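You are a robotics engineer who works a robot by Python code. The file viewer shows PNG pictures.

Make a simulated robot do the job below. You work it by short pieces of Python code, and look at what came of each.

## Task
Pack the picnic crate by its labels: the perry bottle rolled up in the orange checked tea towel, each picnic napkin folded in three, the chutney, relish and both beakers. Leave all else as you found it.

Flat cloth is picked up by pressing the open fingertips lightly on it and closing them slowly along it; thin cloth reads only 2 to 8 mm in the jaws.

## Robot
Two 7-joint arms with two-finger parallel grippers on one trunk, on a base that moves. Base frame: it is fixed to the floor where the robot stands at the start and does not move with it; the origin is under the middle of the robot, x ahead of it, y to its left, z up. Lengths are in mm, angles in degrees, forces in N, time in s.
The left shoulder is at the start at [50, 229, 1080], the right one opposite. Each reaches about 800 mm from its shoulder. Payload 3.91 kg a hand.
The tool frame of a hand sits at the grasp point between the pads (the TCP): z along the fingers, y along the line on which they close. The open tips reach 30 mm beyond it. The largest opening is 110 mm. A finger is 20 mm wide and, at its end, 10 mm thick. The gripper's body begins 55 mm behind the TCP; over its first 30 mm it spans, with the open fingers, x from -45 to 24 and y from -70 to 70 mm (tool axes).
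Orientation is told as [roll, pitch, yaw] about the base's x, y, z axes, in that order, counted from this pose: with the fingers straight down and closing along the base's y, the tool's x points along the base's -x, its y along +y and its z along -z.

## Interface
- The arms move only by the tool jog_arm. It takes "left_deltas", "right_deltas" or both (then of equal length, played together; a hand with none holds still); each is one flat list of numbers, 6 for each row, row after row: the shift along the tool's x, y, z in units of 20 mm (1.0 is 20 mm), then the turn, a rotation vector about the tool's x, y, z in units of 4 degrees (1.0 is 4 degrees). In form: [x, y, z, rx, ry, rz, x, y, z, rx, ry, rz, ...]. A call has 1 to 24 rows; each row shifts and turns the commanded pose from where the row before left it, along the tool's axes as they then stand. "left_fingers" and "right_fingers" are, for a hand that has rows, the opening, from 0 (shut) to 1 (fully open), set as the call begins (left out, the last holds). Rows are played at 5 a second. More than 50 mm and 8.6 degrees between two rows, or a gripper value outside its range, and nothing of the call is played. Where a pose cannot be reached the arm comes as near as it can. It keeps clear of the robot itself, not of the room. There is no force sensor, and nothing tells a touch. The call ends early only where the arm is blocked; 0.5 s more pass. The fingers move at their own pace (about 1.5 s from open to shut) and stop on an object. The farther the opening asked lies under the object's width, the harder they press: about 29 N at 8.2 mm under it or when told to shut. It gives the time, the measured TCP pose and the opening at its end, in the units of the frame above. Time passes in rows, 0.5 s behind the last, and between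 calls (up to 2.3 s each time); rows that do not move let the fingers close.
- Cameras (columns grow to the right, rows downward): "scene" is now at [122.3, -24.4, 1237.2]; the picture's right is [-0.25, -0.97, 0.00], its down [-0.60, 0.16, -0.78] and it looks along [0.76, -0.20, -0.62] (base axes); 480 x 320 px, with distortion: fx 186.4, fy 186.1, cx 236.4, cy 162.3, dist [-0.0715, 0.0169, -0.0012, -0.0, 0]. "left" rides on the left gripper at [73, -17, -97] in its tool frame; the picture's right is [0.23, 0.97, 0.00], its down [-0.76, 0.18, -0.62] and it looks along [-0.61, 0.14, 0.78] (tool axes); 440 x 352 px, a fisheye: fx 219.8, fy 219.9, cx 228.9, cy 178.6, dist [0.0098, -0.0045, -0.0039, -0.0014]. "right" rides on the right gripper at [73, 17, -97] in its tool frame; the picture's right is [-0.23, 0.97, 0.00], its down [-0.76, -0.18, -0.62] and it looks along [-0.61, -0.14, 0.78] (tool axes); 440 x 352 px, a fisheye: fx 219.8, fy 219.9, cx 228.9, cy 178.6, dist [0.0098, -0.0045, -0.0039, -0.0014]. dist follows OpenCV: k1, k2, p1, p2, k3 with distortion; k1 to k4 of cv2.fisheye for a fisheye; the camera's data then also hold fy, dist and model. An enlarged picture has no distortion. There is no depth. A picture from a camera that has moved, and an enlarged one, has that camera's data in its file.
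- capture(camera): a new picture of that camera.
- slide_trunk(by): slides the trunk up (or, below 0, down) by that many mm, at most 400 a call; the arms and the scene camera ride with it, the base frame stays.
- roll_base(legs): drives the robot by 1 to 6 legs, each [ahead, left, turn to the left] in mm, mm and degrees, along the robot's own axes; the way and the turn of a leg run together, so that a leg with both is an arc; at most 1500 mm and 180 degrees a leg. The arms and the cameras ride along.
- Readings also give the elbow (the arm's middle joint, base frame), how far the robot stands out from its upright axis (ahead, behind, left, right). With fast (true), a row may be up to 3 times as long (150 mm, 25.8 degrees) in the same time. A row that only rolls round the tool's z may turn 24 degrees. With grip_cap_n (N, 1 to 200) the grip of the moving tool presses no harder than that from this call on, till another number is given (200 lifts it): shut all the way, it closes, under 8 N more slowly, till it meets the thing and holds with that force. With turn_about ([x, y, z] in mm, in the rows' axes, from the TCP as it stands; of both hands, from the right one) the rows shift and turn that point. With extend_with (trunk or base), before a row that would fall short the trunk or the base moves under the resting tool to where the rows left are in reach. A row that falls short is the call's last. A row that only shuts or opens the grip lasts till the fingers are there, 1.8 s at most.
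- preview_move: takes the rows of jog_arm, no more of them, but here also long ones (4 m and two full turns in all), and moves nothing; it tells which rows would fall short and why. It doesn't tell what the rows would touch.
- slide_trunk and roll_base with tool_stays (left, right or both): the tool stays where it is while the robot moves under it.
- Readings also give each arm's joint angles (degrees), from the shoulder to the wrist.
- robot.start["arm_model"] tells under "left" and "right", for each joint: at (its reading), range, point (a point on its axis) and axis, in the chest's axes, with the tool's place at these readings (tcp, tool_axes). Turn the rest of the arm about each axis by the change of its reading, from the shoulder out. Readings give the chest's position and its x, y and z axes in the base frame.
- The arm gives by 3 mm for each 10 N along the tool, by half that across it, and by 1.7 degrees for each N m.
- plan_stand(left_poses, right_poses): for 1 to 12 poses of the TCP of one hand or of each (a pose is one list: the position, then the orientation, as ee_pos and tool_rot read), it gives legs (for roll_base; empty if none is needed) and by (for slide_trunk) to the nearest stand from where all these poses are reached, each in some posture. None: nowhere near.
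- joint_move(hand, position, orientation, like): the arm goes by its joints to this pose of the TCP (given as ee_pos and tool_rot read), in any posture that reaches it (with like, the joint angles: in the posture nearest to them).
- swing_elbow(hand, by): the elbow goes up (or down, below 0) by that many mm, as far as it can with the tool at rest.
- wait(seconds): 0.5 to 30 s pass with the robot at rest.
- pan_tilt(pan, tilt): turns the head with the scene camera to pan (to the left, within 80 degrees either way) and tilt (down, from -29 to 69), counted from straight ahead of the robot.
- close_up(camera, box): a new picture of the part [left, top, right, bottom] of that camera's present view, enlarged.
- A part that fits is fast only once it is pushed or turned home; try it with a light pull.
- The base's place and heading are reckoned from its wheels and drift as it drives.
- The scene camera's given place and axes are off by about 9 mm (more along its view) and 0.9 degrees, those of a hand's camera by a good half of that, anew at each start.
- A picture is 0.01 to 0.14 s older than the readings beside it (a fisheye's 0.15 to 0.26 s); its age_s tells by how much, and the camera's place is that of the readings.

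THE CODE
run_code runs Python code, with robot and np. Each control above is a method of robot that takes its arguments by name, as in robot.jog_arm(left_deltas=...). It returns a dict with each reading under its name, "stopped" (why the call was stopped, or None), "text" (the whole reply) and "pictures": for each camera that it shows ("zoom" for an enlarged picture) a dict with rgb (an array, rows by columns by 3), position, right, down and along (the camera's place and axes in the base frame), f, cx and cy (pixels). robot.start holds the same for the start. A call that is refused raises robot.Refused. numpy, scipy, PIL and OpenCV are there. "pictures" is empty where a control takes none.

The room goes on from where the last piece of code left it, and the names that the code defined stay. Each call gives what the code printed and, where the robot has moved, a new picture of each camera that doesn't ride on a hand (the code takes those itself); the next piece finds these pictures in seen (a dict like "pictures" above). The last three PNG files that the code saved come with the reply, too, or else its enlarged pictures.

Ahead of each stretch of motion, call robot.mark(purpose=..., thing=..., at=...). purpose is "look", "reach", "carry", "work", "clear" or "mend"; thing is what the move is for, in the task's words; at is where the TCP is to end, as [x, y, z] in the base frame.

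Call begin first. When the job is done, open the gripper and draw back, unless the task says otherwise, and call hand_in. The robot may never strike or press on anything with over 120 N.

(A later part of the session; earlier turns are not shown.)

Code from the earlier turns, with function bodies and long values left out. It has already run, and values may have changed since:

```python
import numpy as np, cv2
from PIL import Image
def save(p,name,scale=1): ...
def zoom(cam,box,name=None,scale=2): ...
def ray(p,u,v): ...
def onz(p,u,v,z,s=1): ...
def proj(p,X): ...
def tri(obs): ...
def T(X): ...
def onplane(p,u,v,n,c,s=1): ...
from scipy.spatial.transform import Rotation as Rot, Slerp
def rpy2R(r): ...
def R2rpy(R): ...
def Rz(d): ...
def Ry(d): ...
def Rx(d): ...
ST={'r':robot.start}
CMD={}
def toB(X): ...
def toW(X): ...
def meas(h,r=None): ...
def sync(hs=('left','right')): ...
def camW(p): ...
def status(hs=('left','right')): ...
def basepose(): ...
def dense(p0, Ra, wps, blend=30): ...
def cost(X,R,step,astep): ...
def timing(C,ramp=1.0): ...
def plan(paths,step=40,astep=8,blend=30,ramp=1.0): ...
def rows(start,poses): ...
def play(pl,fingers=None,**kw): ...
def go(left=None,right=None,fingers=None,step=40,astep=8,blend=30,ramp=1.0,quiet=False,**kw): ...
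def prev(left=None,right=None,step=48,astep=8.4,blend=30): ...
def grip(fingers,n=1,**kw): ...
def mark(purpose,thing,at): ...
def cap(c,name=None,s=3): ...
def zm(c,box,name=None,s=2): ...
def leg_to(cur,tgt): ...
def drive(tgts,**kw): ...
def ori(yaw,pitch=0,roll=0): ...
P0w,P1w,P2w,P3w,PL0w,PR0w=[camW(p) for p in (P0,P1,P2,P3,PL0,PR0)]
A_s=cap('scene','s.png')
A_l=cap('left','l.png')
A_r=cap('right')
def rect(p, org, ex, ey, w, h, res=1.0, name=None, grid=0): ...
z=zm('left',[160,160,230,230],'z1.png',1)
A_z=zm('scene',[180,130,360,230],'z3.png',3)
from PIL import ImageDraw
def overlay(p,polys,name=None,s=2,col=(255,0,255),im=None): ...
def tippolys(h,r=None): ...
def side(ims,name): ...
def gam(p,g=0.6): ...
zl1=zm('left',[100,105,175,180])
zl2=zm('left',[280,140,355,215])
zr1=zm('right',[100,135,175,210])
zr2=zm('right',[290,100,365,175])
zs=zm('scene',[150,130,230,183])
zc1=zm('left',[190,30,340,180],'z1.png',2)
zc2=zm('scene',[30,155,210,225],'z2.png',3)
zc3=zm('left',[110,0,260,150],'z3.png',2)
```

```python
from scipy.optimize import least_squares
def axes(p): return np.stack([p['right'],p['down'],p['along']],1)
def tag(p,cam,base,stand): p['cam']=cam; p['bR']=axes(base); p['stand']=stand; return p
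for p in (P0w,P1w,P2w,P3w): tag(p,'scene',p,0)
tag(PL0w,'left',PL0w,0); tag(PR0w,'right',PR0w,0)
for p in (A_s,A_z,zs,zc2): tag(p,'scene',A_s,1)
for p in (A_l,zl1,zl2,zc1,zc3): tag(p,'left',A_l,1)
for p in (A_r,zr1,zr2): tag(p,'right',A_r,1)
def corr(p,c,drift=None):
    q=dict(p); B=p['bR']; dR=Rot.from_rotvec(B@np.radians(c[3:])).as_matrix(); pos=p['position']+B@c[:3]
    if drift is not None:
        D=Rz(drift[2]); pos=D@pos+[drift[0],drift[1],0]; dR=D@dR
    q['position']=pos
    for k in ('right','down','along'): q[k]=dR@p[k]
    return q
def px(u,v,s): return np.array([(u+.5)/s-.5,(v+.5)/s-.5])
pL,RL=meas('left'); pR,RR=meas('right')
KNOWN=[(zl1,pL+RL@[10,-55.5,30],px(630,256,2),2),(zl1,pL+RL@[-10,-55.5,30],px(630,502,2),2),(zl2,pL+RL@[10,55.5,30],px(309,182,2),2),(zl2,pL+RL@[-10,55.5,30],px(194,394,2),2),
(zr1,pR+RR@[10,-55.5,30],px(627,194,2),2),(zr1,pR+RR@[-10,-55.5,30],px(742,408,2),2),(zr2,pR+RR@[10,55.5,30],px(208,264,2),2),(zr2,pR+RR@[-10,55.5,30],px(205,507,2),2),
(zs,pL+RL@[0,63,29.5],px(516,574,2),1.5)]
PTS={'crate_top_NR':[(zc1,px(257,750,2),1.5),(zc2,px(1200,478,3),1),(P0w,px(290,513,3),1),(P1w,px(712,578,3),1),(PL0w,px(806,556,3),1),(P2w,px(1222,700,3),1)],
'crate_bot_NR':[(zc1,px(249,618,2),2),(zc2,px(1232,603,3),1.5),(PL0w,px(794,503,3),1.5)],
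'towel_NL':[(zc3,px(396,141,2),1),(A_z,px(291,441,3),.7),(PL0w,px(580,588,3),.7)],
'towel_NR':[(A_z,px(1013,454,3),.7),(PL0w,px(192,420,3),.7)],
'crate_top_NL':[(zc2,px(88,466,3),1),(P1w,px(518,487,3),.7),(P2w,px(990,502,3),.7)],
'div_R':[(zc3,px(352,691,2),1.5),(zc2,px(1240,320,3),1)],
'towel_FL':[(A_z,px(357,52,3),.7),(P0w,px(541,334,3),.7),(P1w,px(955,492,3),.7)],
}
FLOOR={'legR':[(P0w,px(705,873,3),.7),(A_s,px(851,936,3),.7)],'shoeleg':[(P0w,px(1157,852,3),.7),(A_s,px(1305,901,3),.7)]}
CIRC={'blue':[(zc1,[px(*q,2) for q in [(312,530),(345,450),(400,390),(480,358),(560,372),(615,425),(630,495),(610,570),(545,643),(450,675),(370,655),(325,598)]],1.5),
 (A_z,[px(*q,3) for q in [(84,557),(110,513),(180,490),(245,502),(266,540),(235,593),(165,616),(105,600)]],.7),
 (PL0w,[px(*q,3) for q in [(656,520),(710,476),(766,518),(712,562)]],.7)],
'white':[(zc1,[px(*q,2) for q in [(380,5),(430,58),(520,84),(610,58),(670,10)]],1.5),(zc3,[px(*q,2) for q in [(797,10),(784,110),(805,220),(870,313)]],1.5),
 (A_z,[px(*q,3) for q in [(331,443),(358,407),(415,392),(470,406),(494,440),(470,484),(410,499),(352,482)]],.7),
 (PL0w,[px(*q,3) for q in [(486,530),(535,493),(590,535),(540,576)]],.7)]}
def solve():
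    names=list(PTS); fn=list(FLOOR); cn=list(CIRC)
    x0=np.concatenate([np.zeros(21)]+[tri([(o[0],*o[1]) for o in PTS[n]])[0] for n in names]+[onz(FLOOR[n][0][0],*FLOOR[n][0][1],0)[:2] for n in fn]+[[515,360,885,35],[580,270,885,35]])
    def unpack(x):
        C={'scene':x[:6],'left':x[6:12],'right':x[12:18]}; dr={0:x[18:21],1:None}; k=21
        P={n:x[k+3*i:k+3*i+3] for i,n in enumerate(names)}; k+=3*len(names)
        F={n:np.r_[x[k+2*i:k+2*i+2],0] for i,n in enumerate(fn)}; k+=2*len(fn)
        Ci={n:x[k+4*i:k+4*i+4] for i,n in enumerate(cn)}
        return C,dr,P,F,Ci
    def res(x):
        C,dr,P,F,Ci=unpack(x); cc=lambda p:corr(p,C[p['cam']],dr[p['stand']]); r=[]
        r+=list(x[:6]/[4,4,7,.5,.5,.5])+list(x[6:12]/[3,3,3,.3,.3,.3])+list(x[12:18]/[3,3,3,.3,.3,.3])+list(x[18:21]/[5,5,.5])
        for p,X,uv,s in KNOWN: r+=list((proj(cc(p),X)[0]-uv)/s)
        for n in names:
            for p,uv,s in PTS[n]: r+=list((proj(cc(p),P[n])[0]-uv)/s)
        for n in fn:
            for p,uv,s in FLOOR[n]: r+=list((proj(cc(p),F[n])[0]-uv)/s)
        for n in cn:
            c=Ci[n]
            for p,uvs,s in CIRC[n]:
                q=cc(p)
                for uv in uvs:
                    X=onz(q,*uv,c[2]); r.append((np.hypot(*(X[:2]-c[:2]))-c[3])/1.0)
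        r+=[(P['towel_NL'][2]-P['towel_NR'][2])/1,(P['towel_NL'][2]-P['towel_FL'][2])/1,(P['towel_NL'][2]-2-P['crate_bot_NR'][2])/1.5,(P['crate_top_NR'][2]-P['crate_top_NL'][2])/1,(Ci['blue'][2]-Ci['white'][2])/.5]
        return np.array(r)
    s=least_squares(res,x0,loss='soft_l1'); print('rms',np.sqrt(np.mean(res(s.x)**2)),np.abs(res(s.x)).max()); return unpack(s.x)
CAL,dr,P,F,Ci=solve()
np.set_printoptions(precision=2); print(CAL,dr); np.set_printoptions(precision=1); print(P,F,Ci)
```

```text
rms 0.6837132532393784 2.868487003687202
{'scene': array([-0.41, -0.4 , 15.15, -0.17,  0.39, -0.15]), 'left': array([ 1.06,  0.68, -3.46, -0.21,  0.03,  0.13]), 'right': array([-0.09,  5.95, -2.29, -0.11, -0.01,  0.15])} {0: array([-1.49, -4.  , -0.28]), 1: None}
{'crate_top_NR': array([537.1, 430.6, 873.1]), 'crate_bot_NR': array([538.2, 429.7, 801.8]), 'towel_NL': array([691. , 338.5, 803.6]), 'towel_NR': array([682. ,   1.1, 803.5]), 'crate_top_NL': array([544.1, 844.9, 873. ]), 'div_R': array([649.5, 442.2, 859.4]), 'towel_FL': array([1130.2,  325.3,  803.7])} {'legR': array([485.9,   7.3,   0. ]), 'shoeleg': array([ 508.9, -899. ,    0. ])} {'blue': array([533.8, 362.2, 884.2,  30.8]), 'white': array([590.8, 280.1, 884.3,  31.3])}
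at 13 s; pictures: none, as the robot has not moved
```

```python
def cap(c,name=None,s=3):
    raw=camW(robot.capture(camera=c)['pictures'][c]); tag(raw,c,raw,ST.get('stand',1)); p=corr(raw,CAL[c]); p['raw']=raw
    if name: save(p,name,s)
    return p
def zm(c,box,name=None,s=2):
    b=camW(robot.capture(camera=c)['pictures'][c])
    raw=camW(robot.close_up(camera=c,box=[int(round(x)) for x in box])['pictures']['zoom']); tag(raw,c,b,ST.get('stand',1)); p=corr(raw,CAL[c]); p['raw']=raw
    if name: save(p,name,s)
    return p
def zat(c,X,half,name=None,s=2):
    p=cap(c); u,v=proj(p,X)[0]; H,W=p['rgb'].shape[:2]; hy=half*(2/3 if c=='scene' else 1)
    u=np.clip(u,half,W-half); v=np.clip(v,hy,H-hy)
    return zm(c,[u-half,v-hy,u+half,v+hy],name,s)
C_=lambda p:corr(p,CAL[p['cam']],dr[p['stand']])
Az=C_(A_z); Zc=C_(zc2); PL=C_(PL0w); Pp0=C_(P0w); Pp1=C_(P1w)
def circ(c,r,z,n=40):
    t=np.linspace(0,2*np.pi,n); return np.stack([c[0]+r*np.cos(t),c[1]+r*np.sin(t),np.full(n,z)],1)
print('brown lid',tri([(Az,901,476,3),(PL,264,385,3),(Pp0,621,485,3),(Pp1,1018,696,3)]))
print('red lid',tri([(Az,634,432,3),(Pp0,531,468,3),(Pp1,927,637,3)]))
print('cap',tri([(Az,1284,202,3),(Pp0,698,374,3),(Pp1,1184,626,3)]))
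for z in (875,878,881): print(z,'red',onz(Az,634,432,z,3),np.linalg.norm(onz(Az,562,432,z,3)-onz(Az,706,432,z,3)),'brown',onz(Az,901,476,z,3),np.linalg.norm(onz(Az,823,474,z,3)-onz(Az,979,480,z,3)))
print('bottoms',onz(Az,620,627,801,3),onz(Az,865,678,801,3),onz(Az,1100,752,801,3),onz(Az,190,760,801,3),onz(Az,410,640,801,3))
print('div top',[onz(Zc,*q,859,3) for q in [(360,313),(797,317),(812,317),(1240,320),(806,311)]])
print('wall inner top',[onz(Zc,*q,873,3) for q in [(125,452),(1187,465),(690,458)]])
print('floor',[onplane(Zc,*q,[1,0,0],652,3) for q in [(410,400),(850,404),(1205,410)]])
overlay(Az,[circ((533.8,362.2),31,884),circ((533.8,362.2),24,801),circ((590.8,280.1),31,884),circ((590.8,280.1),24,801)],'z1.png',3)
```

```text
brown lid (array([573.1,  96.9, 879.9]), [2.3, 3.2, 3.1, 1.7])
red lid (array([603.1, 193.8, 878.9]), [0.7, 1.5, 2.3])
cap (array([ 542.3,   16.1, 1019. ]), [1.0, 2.0, 1.0])
875 red [609.  192.9 875. ] 56.98740325113221 brown [582.2  94.2 875. ] 58.717873727668604
878 red [605.3 193.6 878. ] 56.51201823384821 brown [578.7  95.7 878. ] 58.22805324411547
881 red [601.6 194.3 881. ] 56.03663321656419 brown [575.3  97.2 881. ] 57.738232760562276
bottoms [575.  196.6 801. ] [547.7 103.6 801. ] [511.7  25.1 801. ] [509.9 361.9 801. ] [568.4 281.6 801. ]
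div top [array([656.5, 835.3, 859. ]), array([653.1, 640.4, 859. ]), array([653.1, 633.7, 859. ]), array([650.4, 443.2, 859. ]), array([657.5, 638.5, 859. ])]
wall inner top [array([552.1, 838.3, 873. ]), array([543.6, 436.8, 873. ]), array([548.1, 624.6, 873. ])]
floor [array([652. , 833.9, 811.7]), array([652. , 632.6, 808.7]), array([652. , 468.6, 804.5])]
at 13 s; pictures: z1.png
```

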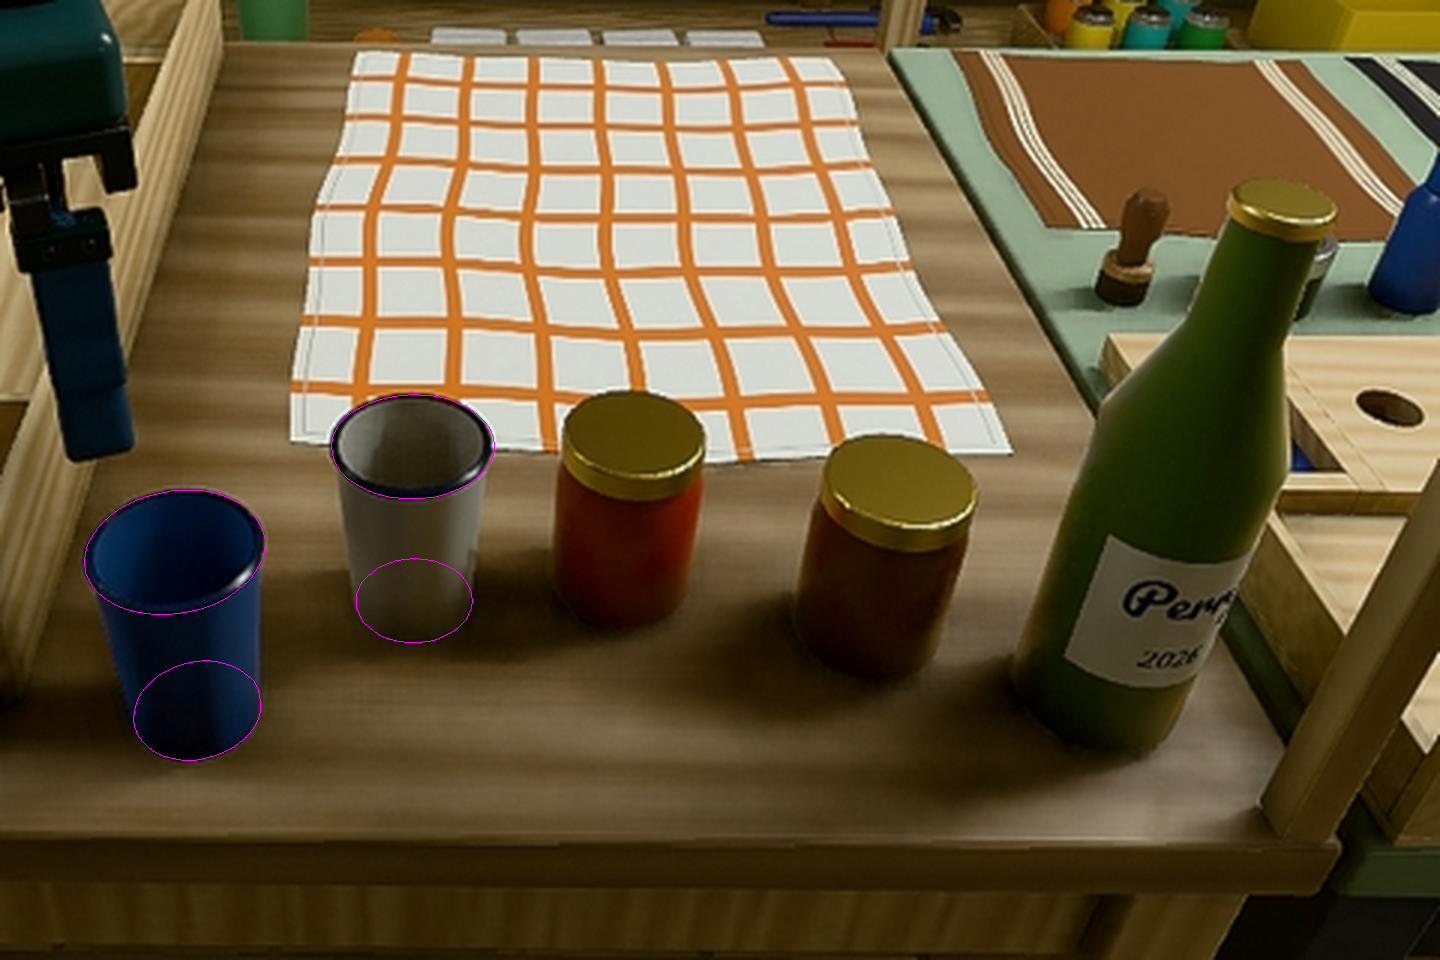

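```python
print('L post',onz(Zc,110,715,801,3),onz(Zc,153,680,801,3))
As=C_(A_s)
print('yellow BL',tri([(As,621,222,3),(Pp0,648,176,3)]),tri([(As,621,222,3),(Pp0,325,172,3),(Pp1,858,338,3)]),'BR',tri([(As,957,236,3),(Pp0,648,176,3),(Pp1,1182,398,3)]))
mark('reach','blue beaker',[534,362,879])
go(left=[([534,362.2,940],ori(110)),([534,362.2,879],ori(110))],fingers={'left':92},step=30,blend=25)
grip({'left':0},grip_cap_n=15)
p=cap('left','l.png',2)
```

```text
L post [488.1 832.4 801. ] [503.7 830.1 801. ]
yellow BL (array([-7210.5,  -747.6,  2415.1]), [48.3, 48.3]) (array([ 668.4,  342.2, 1151.6]), [0.9, 1.9, 2.3]) BR (array([ 662.9,   59.3, 1144.5]), [0.6, 1.9, 2.1])
t=14.1 left pos [535.3 364.  876.6] rpy [  0.    0.1 109.7] err [ 1.3  1.8 -2.4] [-0.1 -0.  -0.3] w 92.1 q [  98.5   67.3 -102.4  113.7  -88.9   84.3    4. ] elb [ 432.1  648.1 1095.8]
t=16.3 left pos [535.2 364.  876.7] rpy [  0.    0.2 110.2] err [ 1.2  1.8 -2.3] [-0.2 -0.1  0.2] w 58.4 q [  98.5   67.3 -102.4  113.7  -88.9   84.3    4.5] elb [ 432.1  648.1 1095.8]
at 16 s; pictures: scene, l.png
```

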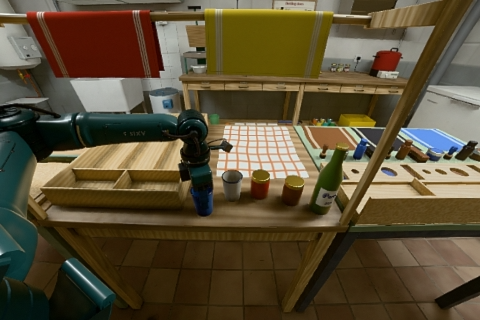

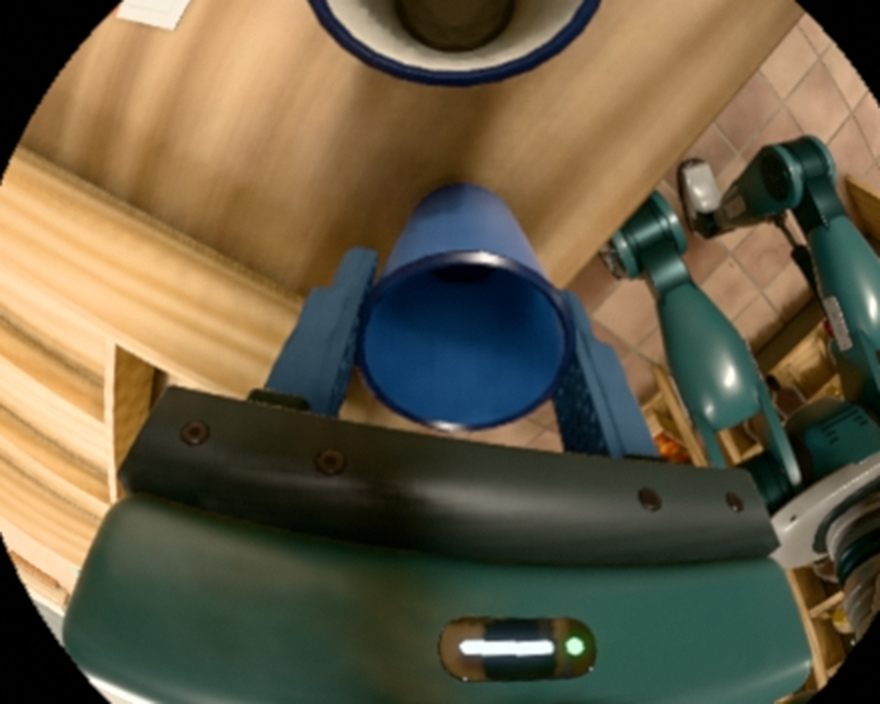

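```python
mark('carry','blue beaker',[602,763,888])
go(left=[([536,364,972],ori(110),45),([596,762,968],ori(130))],step=45)
p=cap('left','l.png',2)
z=zat('left',[551,730,850],45,'z1.png')
```

```text
t=19.2 left pos [598.2 761.8 968.6] rpy [  0.3   0.  130. ] err [ 2.2 -0.2  0.6] [-0.2  0.2 -0. ] w 58.0 q [112.5  97.6 -92.7  71.9 -99.1 107.7 -48.8] elb [ 313.2  749.1 1067.4]
at 19 s; pictures: scene, l.png, z1.png
```

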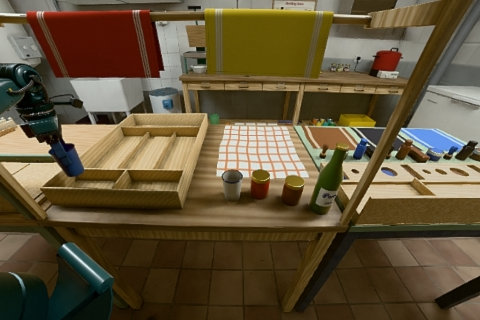

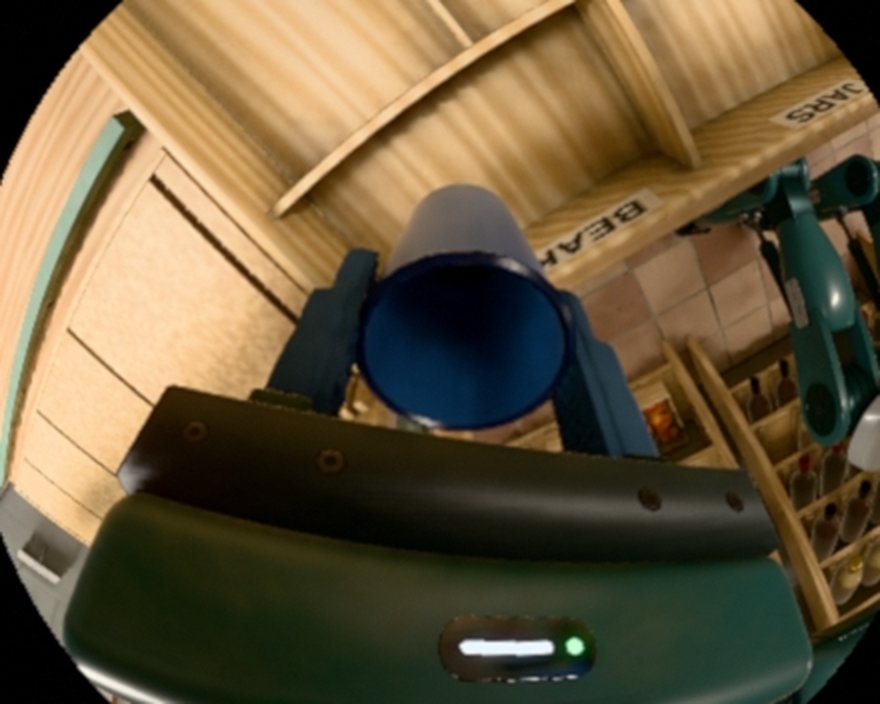

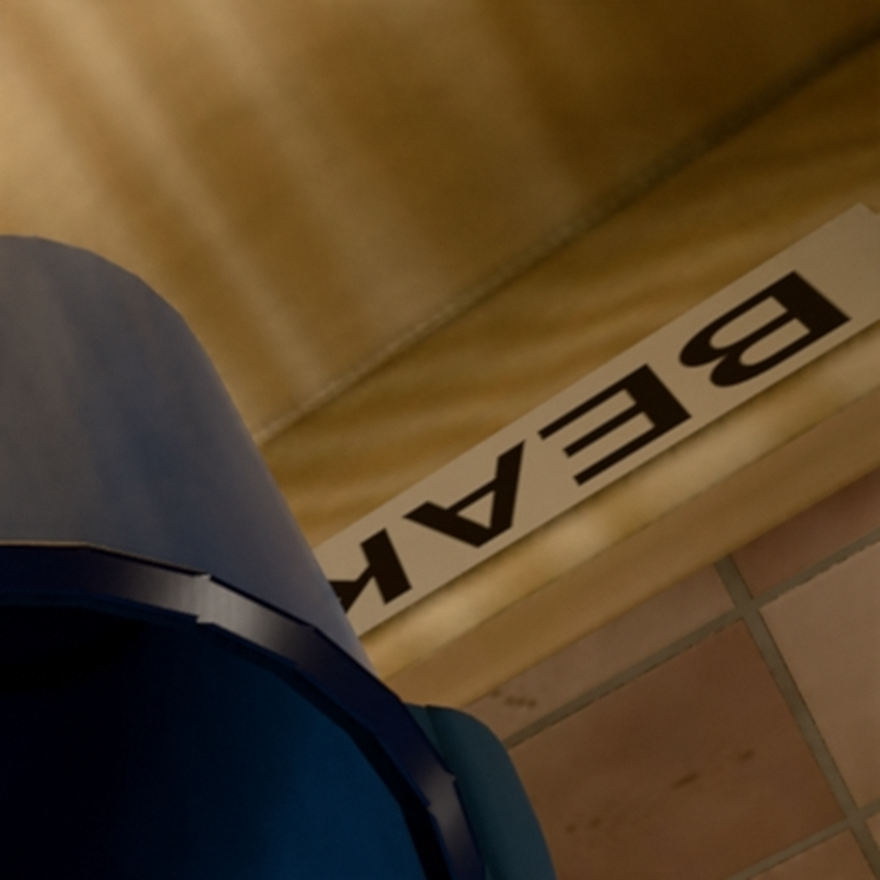

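```python
z2=zm('left',[240,0,380,140],'z2.png')
overlay(p,[[(550,641,859),(654,641,859),(656,836,859),(552,836,873),(548,641,873)],[(548,641,808),(654,641,808),(656,836,808),(552,836,808),(548,641,808)]],'l.png',3)
print(onplane(z,255,445,[1,0,0],550.5,2),onplane(z,870,45,[1,0,0],549,2), onz(z,520,560,873,2))
```

```text
[550.5 745.6 811. ] [549.  655.5 812.7] [546.5 721.2 873. ]
at 19 s; pictures: z2.png, l.png
```

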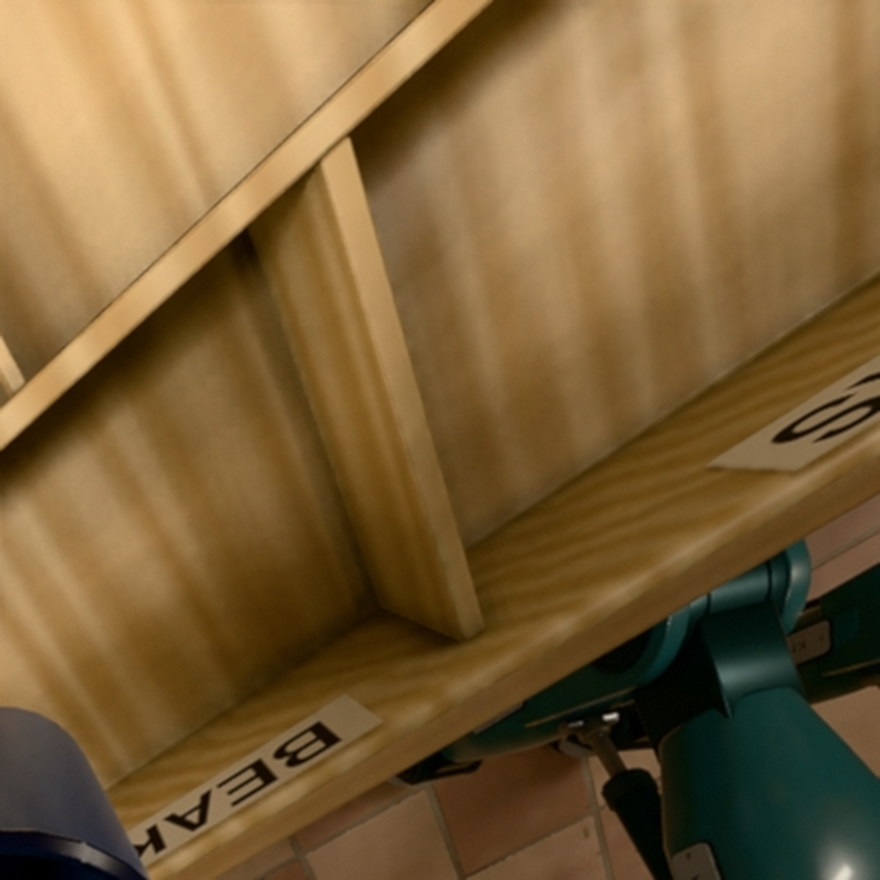

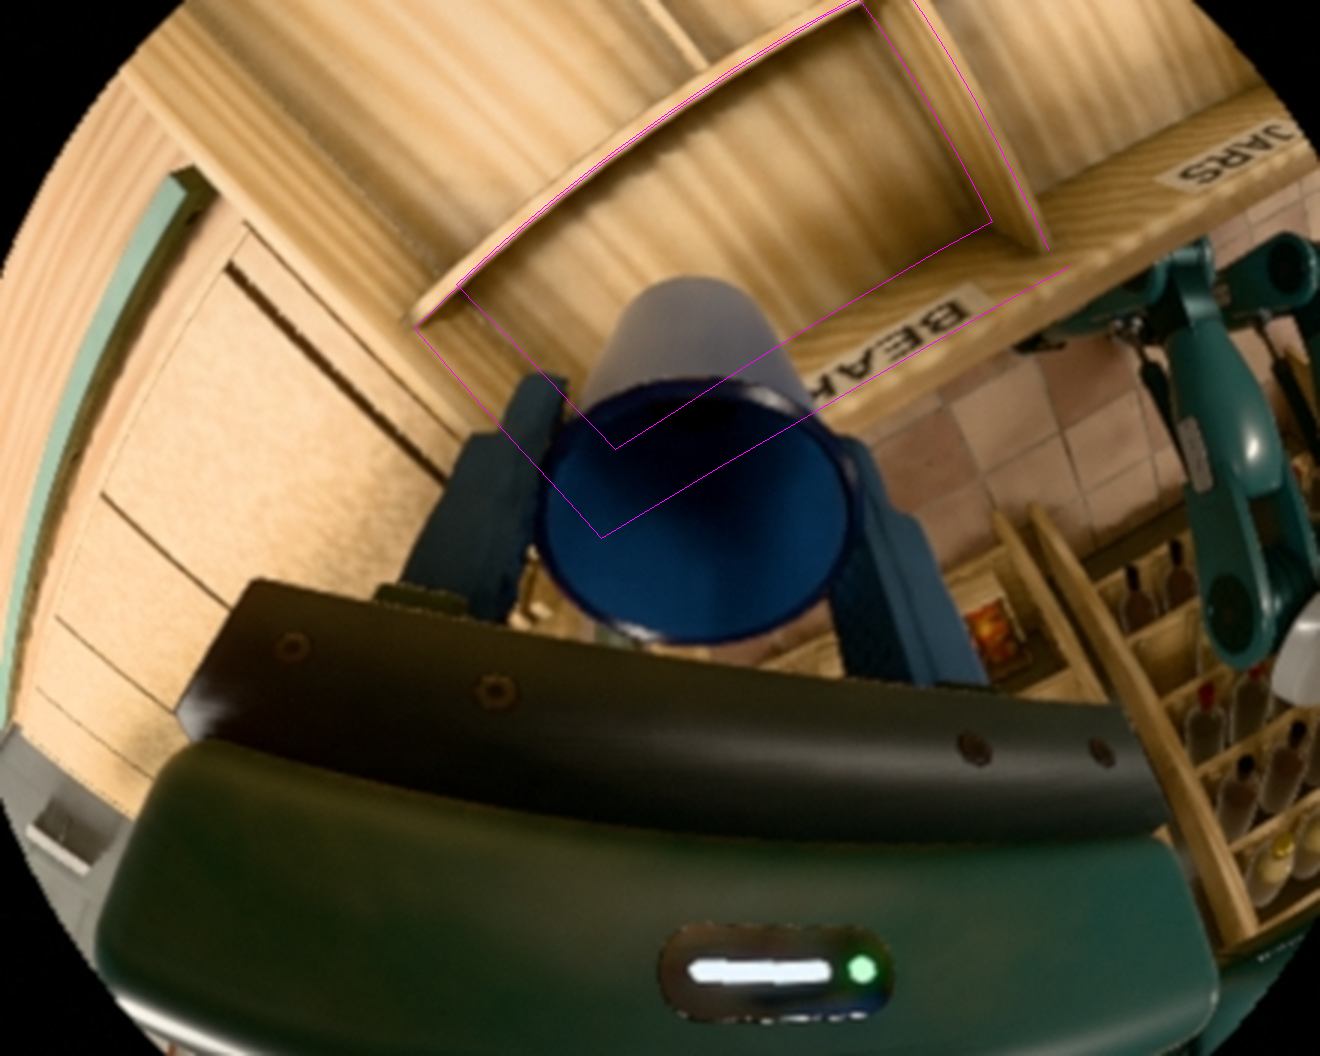

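```python
go(left=[([601,770,925],ori(130)),([601,770,885],ori(130))],step=25,ramp=1.5)
p=cap('left','l.png',2); zat('scene',[601,770,850],40,'z1.png')
```

```text
t=20.5 left pos [602.7 771.6 885.5] rpy [ -0.1   0.  130.1] err [1.7 1.6 0.5] [ 0.1 -0.1  0.1] w 58.0 q [ 104.5   99.4 -102.    71.   -92.9   91.3  -49.8] elb [ 301.8  754.1 1069.6]
at 20 s; pictures: scene, l.png, z1.png
```

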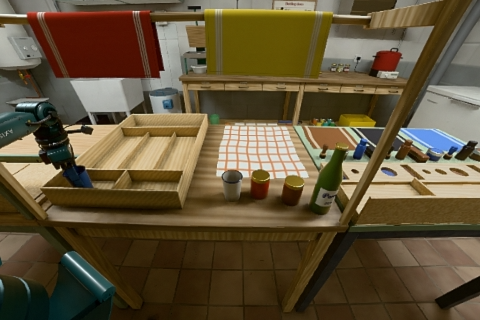

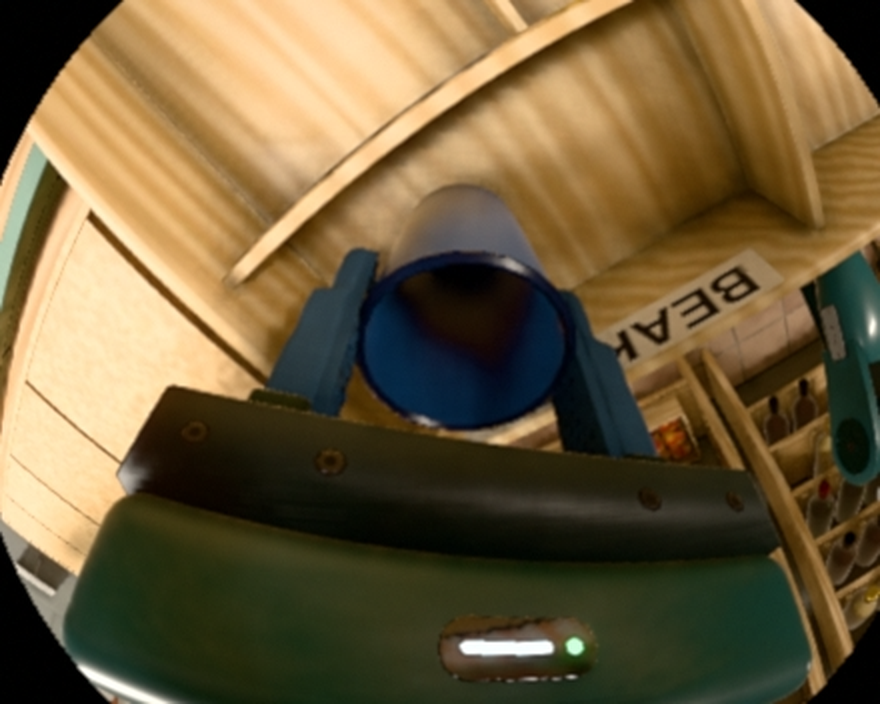

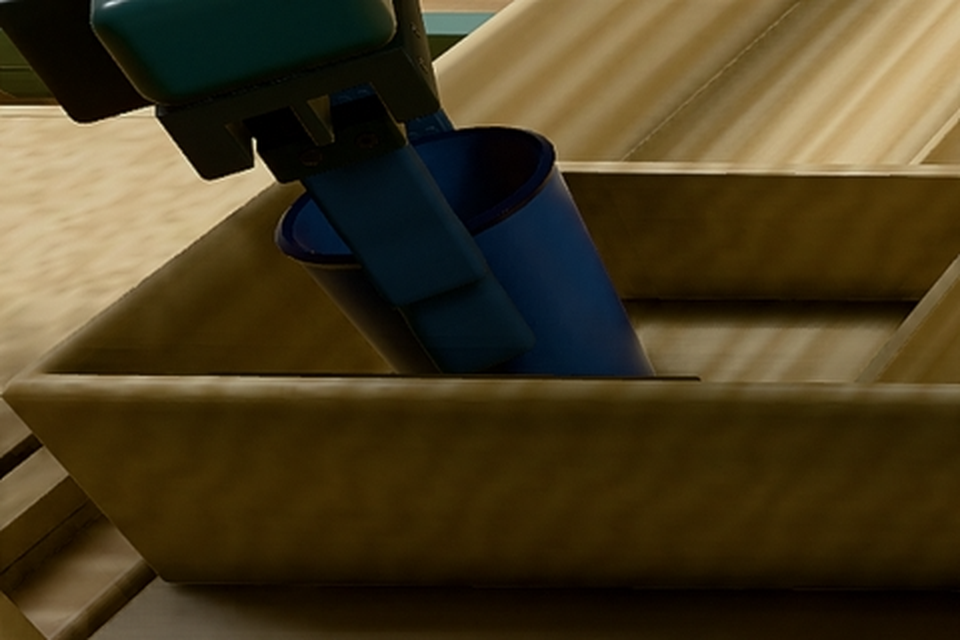

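```python
mark('clear','blue beaker',[601,770,884])
go(left=[([601,770,883.5],ori(130))],quiet=True)
grip({'left':78},n=2)
mark('reach','white beaker',[591,280,878])
go(left=[([599,768,950],ori(130),25),([589,282,950],ori(100),30),([589.5,279,879],ori(100))],fingers={'left':80},step=45,ramp=1.5)
p=cap('left','l.png',2)
print([onz(p,*q,884,2) for q in [(463,340)]])
overlay(p,[circ((590.8,280.1),31,884),circ((602,194),28,880)],'l.png',2)
```

```text
t=22.2 left pos [601.1 769.7 883.4] rpy [  0.   0. 130.] err [ 0.1 -0.3 -0.1] [ 0.  0. -0.] w 78.4 q [ 104.3   99.5 -102.1   71.4  -92.8   91.1  -49.6] elb [ 299.   751.7 1067.8]
t=25.9 left pos [590.2 280.  878. ] rpy [  0.3   0.1 100. ] err [ 0.7  1.  -1. ] [-0.2  0.3 -0. ] w 80.5 q [  97.5   48.7 -102.7   92.8  -85.1   82.6   -8.5] elb [ 476.9  558.2 1102.3]
[array([590.4, 273.6, 884. ])]
at 26 s; pictures: scene, l.png
```

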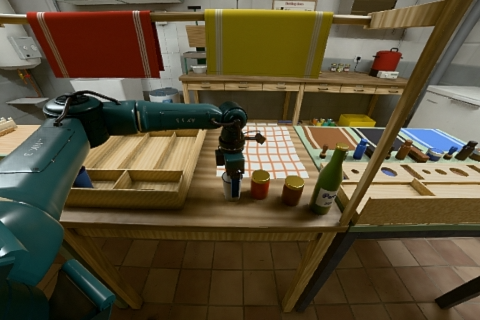

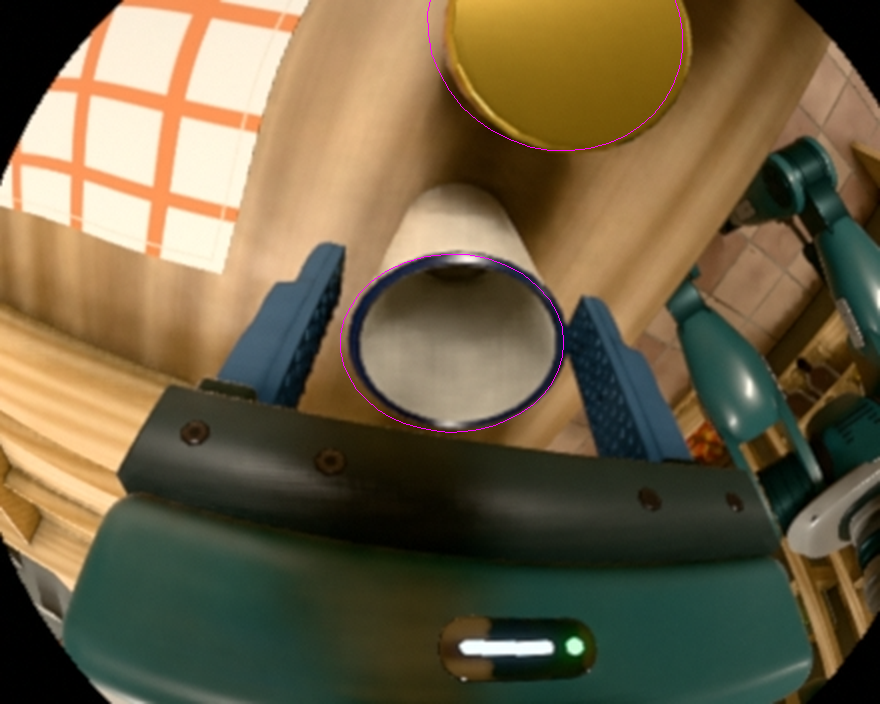

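```python
grip({'left':0},grip_cap_n=15)
assert 55<ST['r']['left_gripper_width']<63
mark('carry','white beaker',[600,689,885])
go(left=[([588,284,975],ori(100),45),([597,688,975],ori(130),40),([599.5,688.5,885],ori(130))],step=45,ramp=2)
cap('left','l.png',2)
mark('clear','white beaker',[600,689,885])
grip({'left':78},n=2)
mark('reach','relish jar',[599,194,873])
go(left=[([598,686,950],ori(130),25),([597,196,950],ori(95),30),([597.5,193.5,874],ori(95))],fingers={'left':80},step=45,ramp=1.5)
p=cap('left')
overlay(p,[circ((598.5,194),28,880),circ((574,97),28,880)],'l2.png',2)
```

```text
t=27.2 left pos [591.5 279.5 880.2] rpy [  0.3   0.2 100. ] err [2.  0.5 1.2] [-0.2  0.3 -0. ] w 58.1 q [  97.6   48.7 -102.6   92.8  -85.    82.7   -8.5] elb [ 476.9  558.2 1102.3]
t=30.6 left pos [601.9 688.1 887.5] rpy [ -0.1   0.2 130. ] err [ 2.4 -0.4  2.5] [-0.1 -0.2  0. ] w 58.1 q [ 108.8   98.4 -106.3   85.3  -92.8   92.   -34.3] elb [ 307.5  751.6 1064.7]
t=31.6 left pos [601.  688.  886.2] rpy [ -0.1   0.2 130. ] err [ 1.5 -0.5  1.2] [-0.1 -0.2  0. ] w 77.9 q [ 108.7   98.5 -106.3   85.5  -92.8   91.8  -34.2] elb [ 307.7  753.6 1067.1]
t=35.3 left pos [596.1 194.5 873.8] rpy [ 0.   0.  94.9] err [-1.4  1.  -0.2] [ 0.   0.  -0.1] w 80.1 q [  95.8   33.1 -102.3   79.   -83.4   82.   -11.8] elb [ 490.2  469.7 1105.3]
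at 35 s; pictures: scene, l.png, l2.png
```

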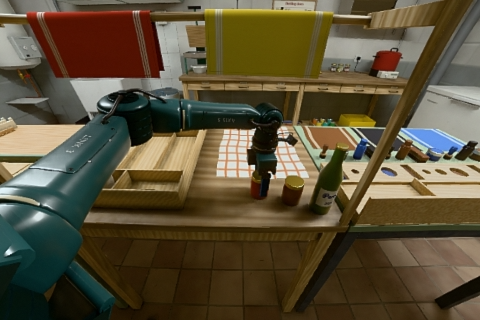

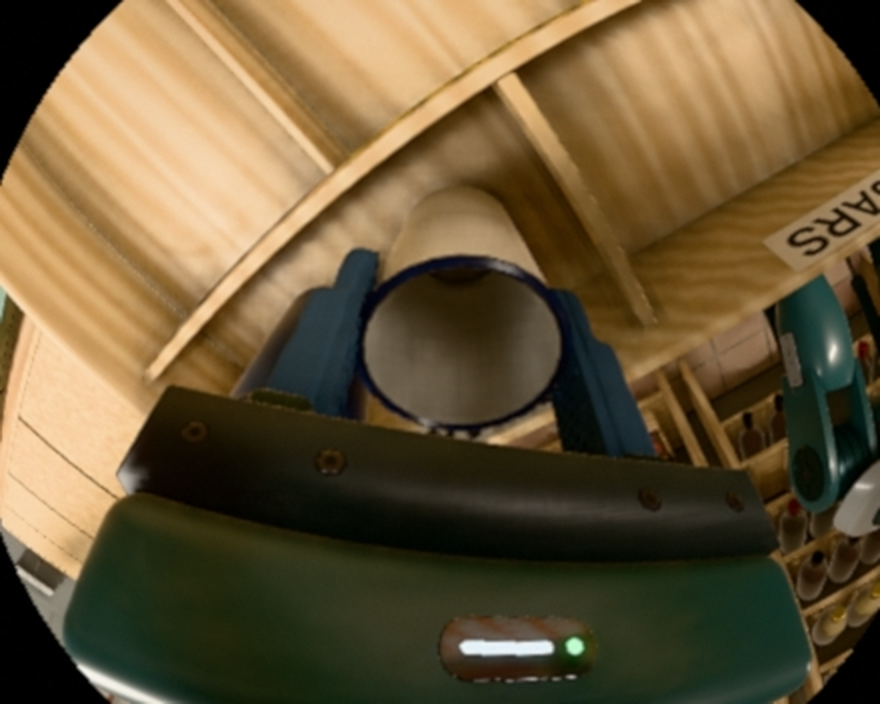

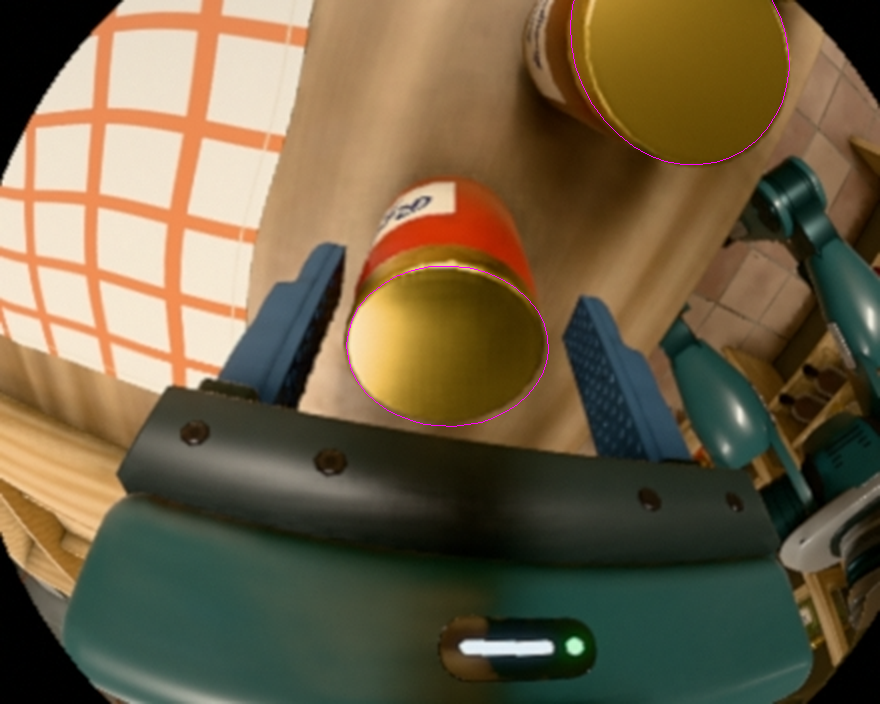

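```python
grip({'left':0},grip_cap_n=22)
assert 52<ST['r']['left_gripper_width']<63
mark('carry','relish jar',[598,582,881])
go(left=[([594,200,972],ori(95),45),([595,581,972],ori(52),40),([598,582,880],ori(52))],step=45,ramp=2)
cap('left','l.png',2)
mark('clear','relish jar',[598,582,881])
grip({'left':78},n=2)
Rb=ori(68,28); g=np.array([573.5,96.5,872])
mark('reach','chutney jar',g)
go(left=[([597,580,950],ori(52),25),([595,300,952],ori(62,18),60),(g-Rb[:,2]*75,Rb)],fingers={'left':82},step=45,ramp=1.5)
p=cap('left')
overlay(p,[circ((574,97),28,880),circ((541,17),32,801),circ((541,17),32,900)],'l2.png',2)
cap('scene','s.png')
```

```text
t=36.6 left pos [596.5 194.5 873.8] rpy [ 0.   0.  94.9] err [-1.   1.  -0.2] [ 0.   0.  -0.1] w 57.2 q [  95.8   33.1 -102.3   79.   -83.4   82.   -11.9] elb [ 490.2  469.7 1105.3]
t=40.0 left pos [597.  584.8 881.8] rpy [ 0.   0.2 51.8] err [-1.   2.8  1.8] [-0.2  0.1 -0.2] w 57.2 q [  99.5   91.7 -100.6   97.   -90.2   88.9  -94.6] elb [ 336.6  735.1 1080.8]
t=41.0 left pos [598.3 585.3 880.6] rpy [-0.1  0.2 51.8] err [0.3 3.3 0.6] [-0.2  0.  -0.2] w 78.1 q [  99.4   91.8 -100.7   97.   -90.2   88.7  -94.6] elb [ 336.6  735.1 1080.8]
t=44.0 left pos [586.5 129.9 942.1] rpy [-0.2 27.9 67.9] err [-0.2  0.7  3.9] [ 0.  -0.2 -0. ] w 82.2 q [ 97.7  34.8 -97.3  75.1 -62.9  69.1 -48. ] elb [ 491.2  482.2 1111.9]
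at 44 s; pictures: scene, l.png, l2.png, s.png
```

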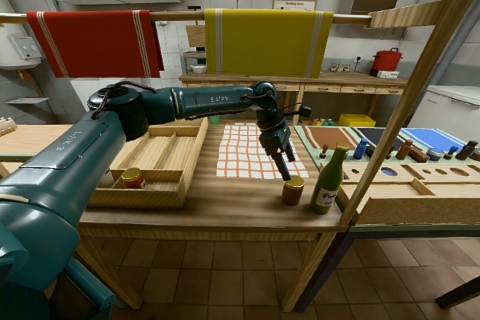

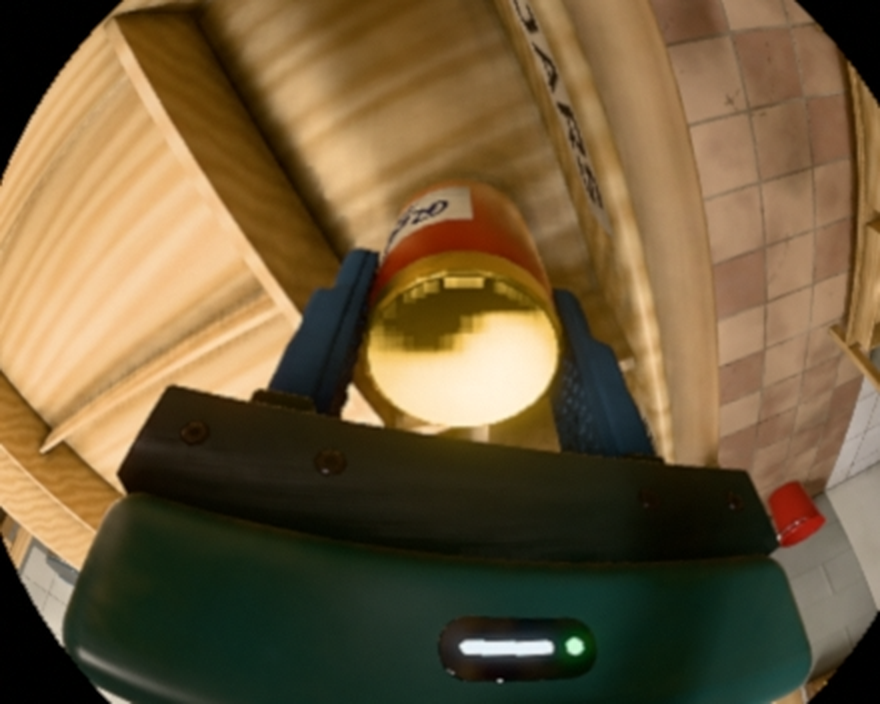

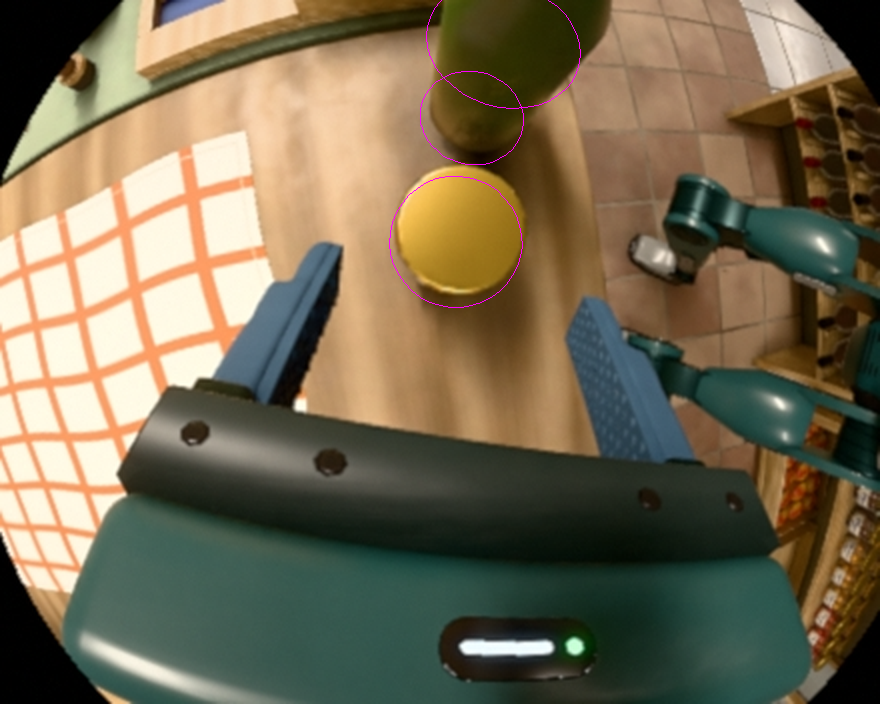

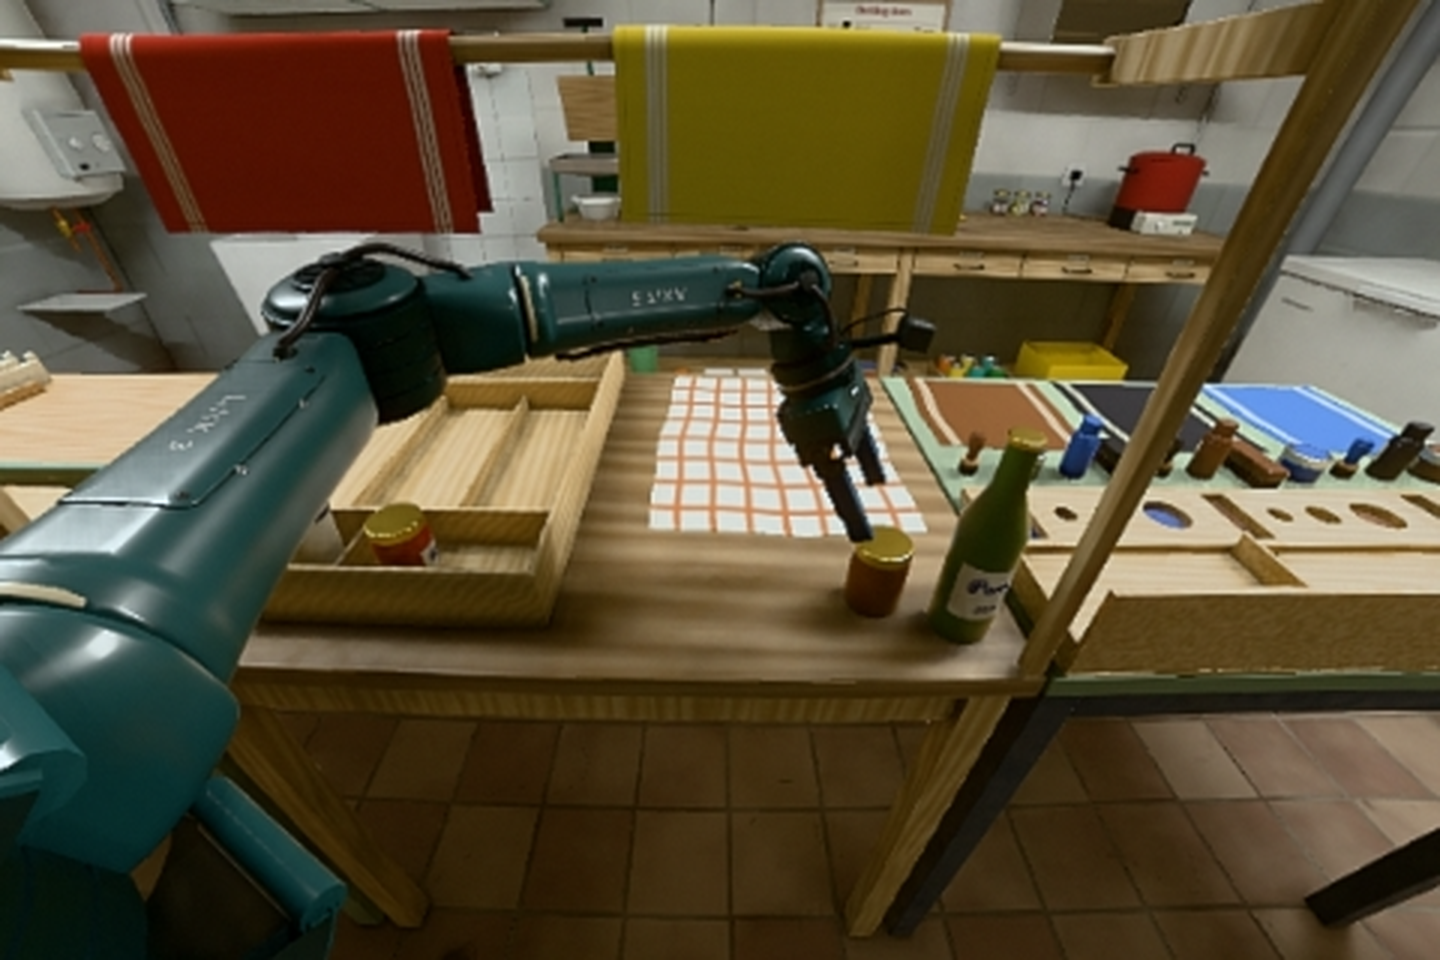

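```python
r=robot.capture(camera='left'); print(r.keys()); print(r['text'])
p=cap('left')
overlay(p,[circ((574,97),28,880),circ((541,17),32,801),circ((541,17),32,900)],'l2.png',3)
```

```text
dict_keys(['stopped', 'text', 'taken', 'pictures'])
taken
at 44 s; pictures: l2.png
```

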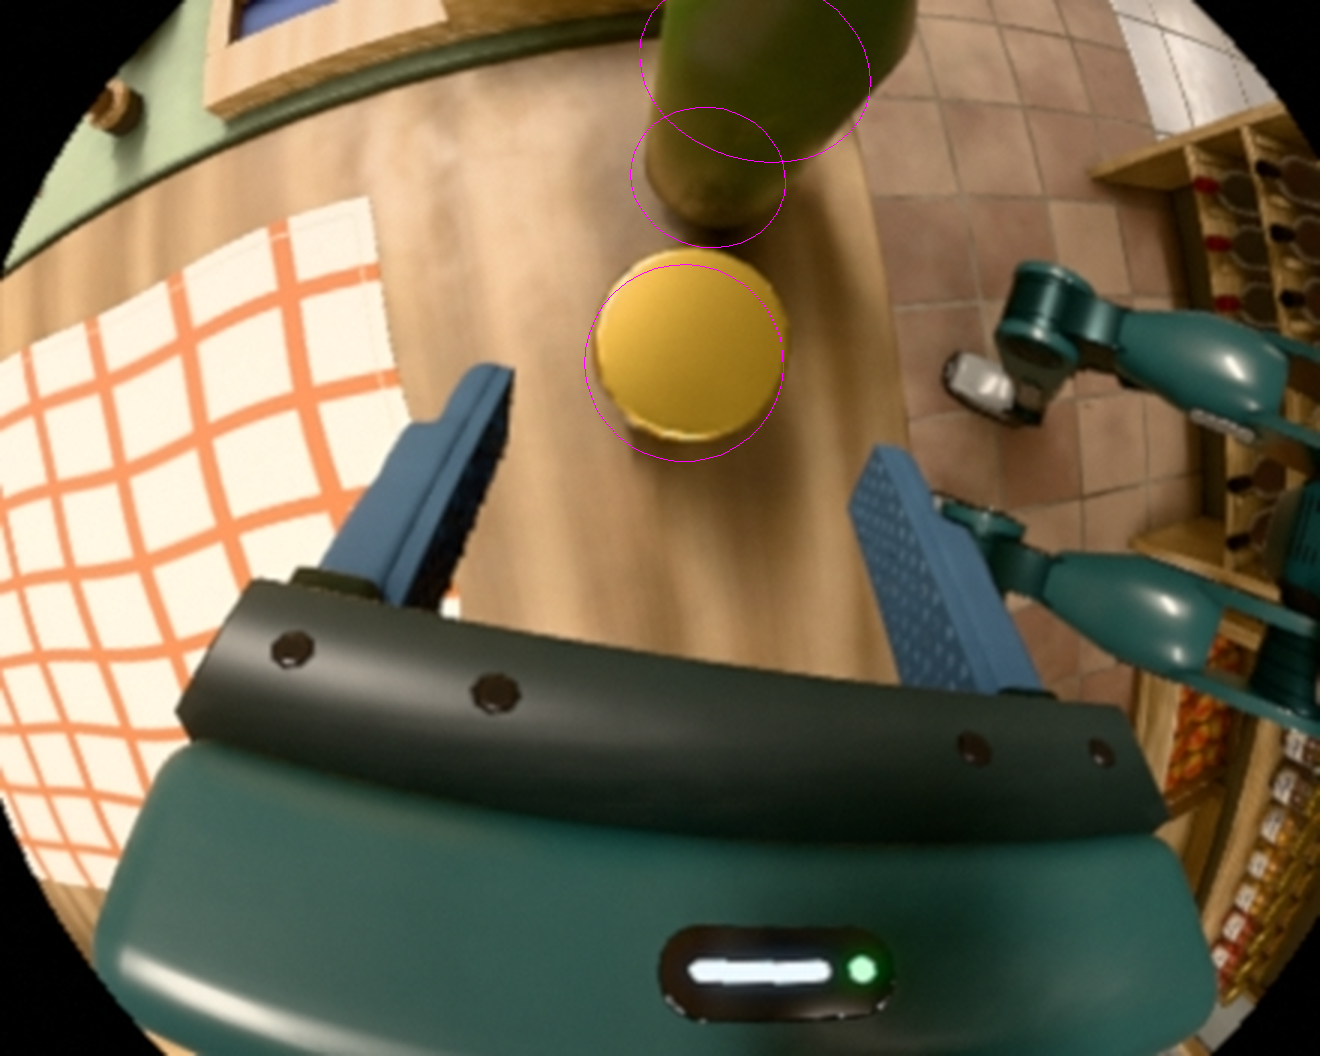

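```python
print(onz(p,369,197,803.5,3), onz(p,691,344,880,3), p['age_s'], p['raw']['position'])
pp,RR_=meas('left'); print(pp+RR_@[73,-17,-97], CMD['left'][0]+CMD['left'][1]@[73,-17,-97])
z=zm('scene',[240,120,360,220]); overlay(z,tippolys('left')+[circ((574,97),28,880),circ((541,17),32,801),circ((541,17),16,1019),[(682,1.1,803.5)]],'z1.png',3)
```

```text
[680.4  -4.8 803.5] [571.6  92.2 880. ] 0.257 [ 595.4  105.7 1061. ]
[ 594.8  105.9 1062. ] [ 595.4  105.2 1058.1]
at 44 s; pictures: z1.png
```

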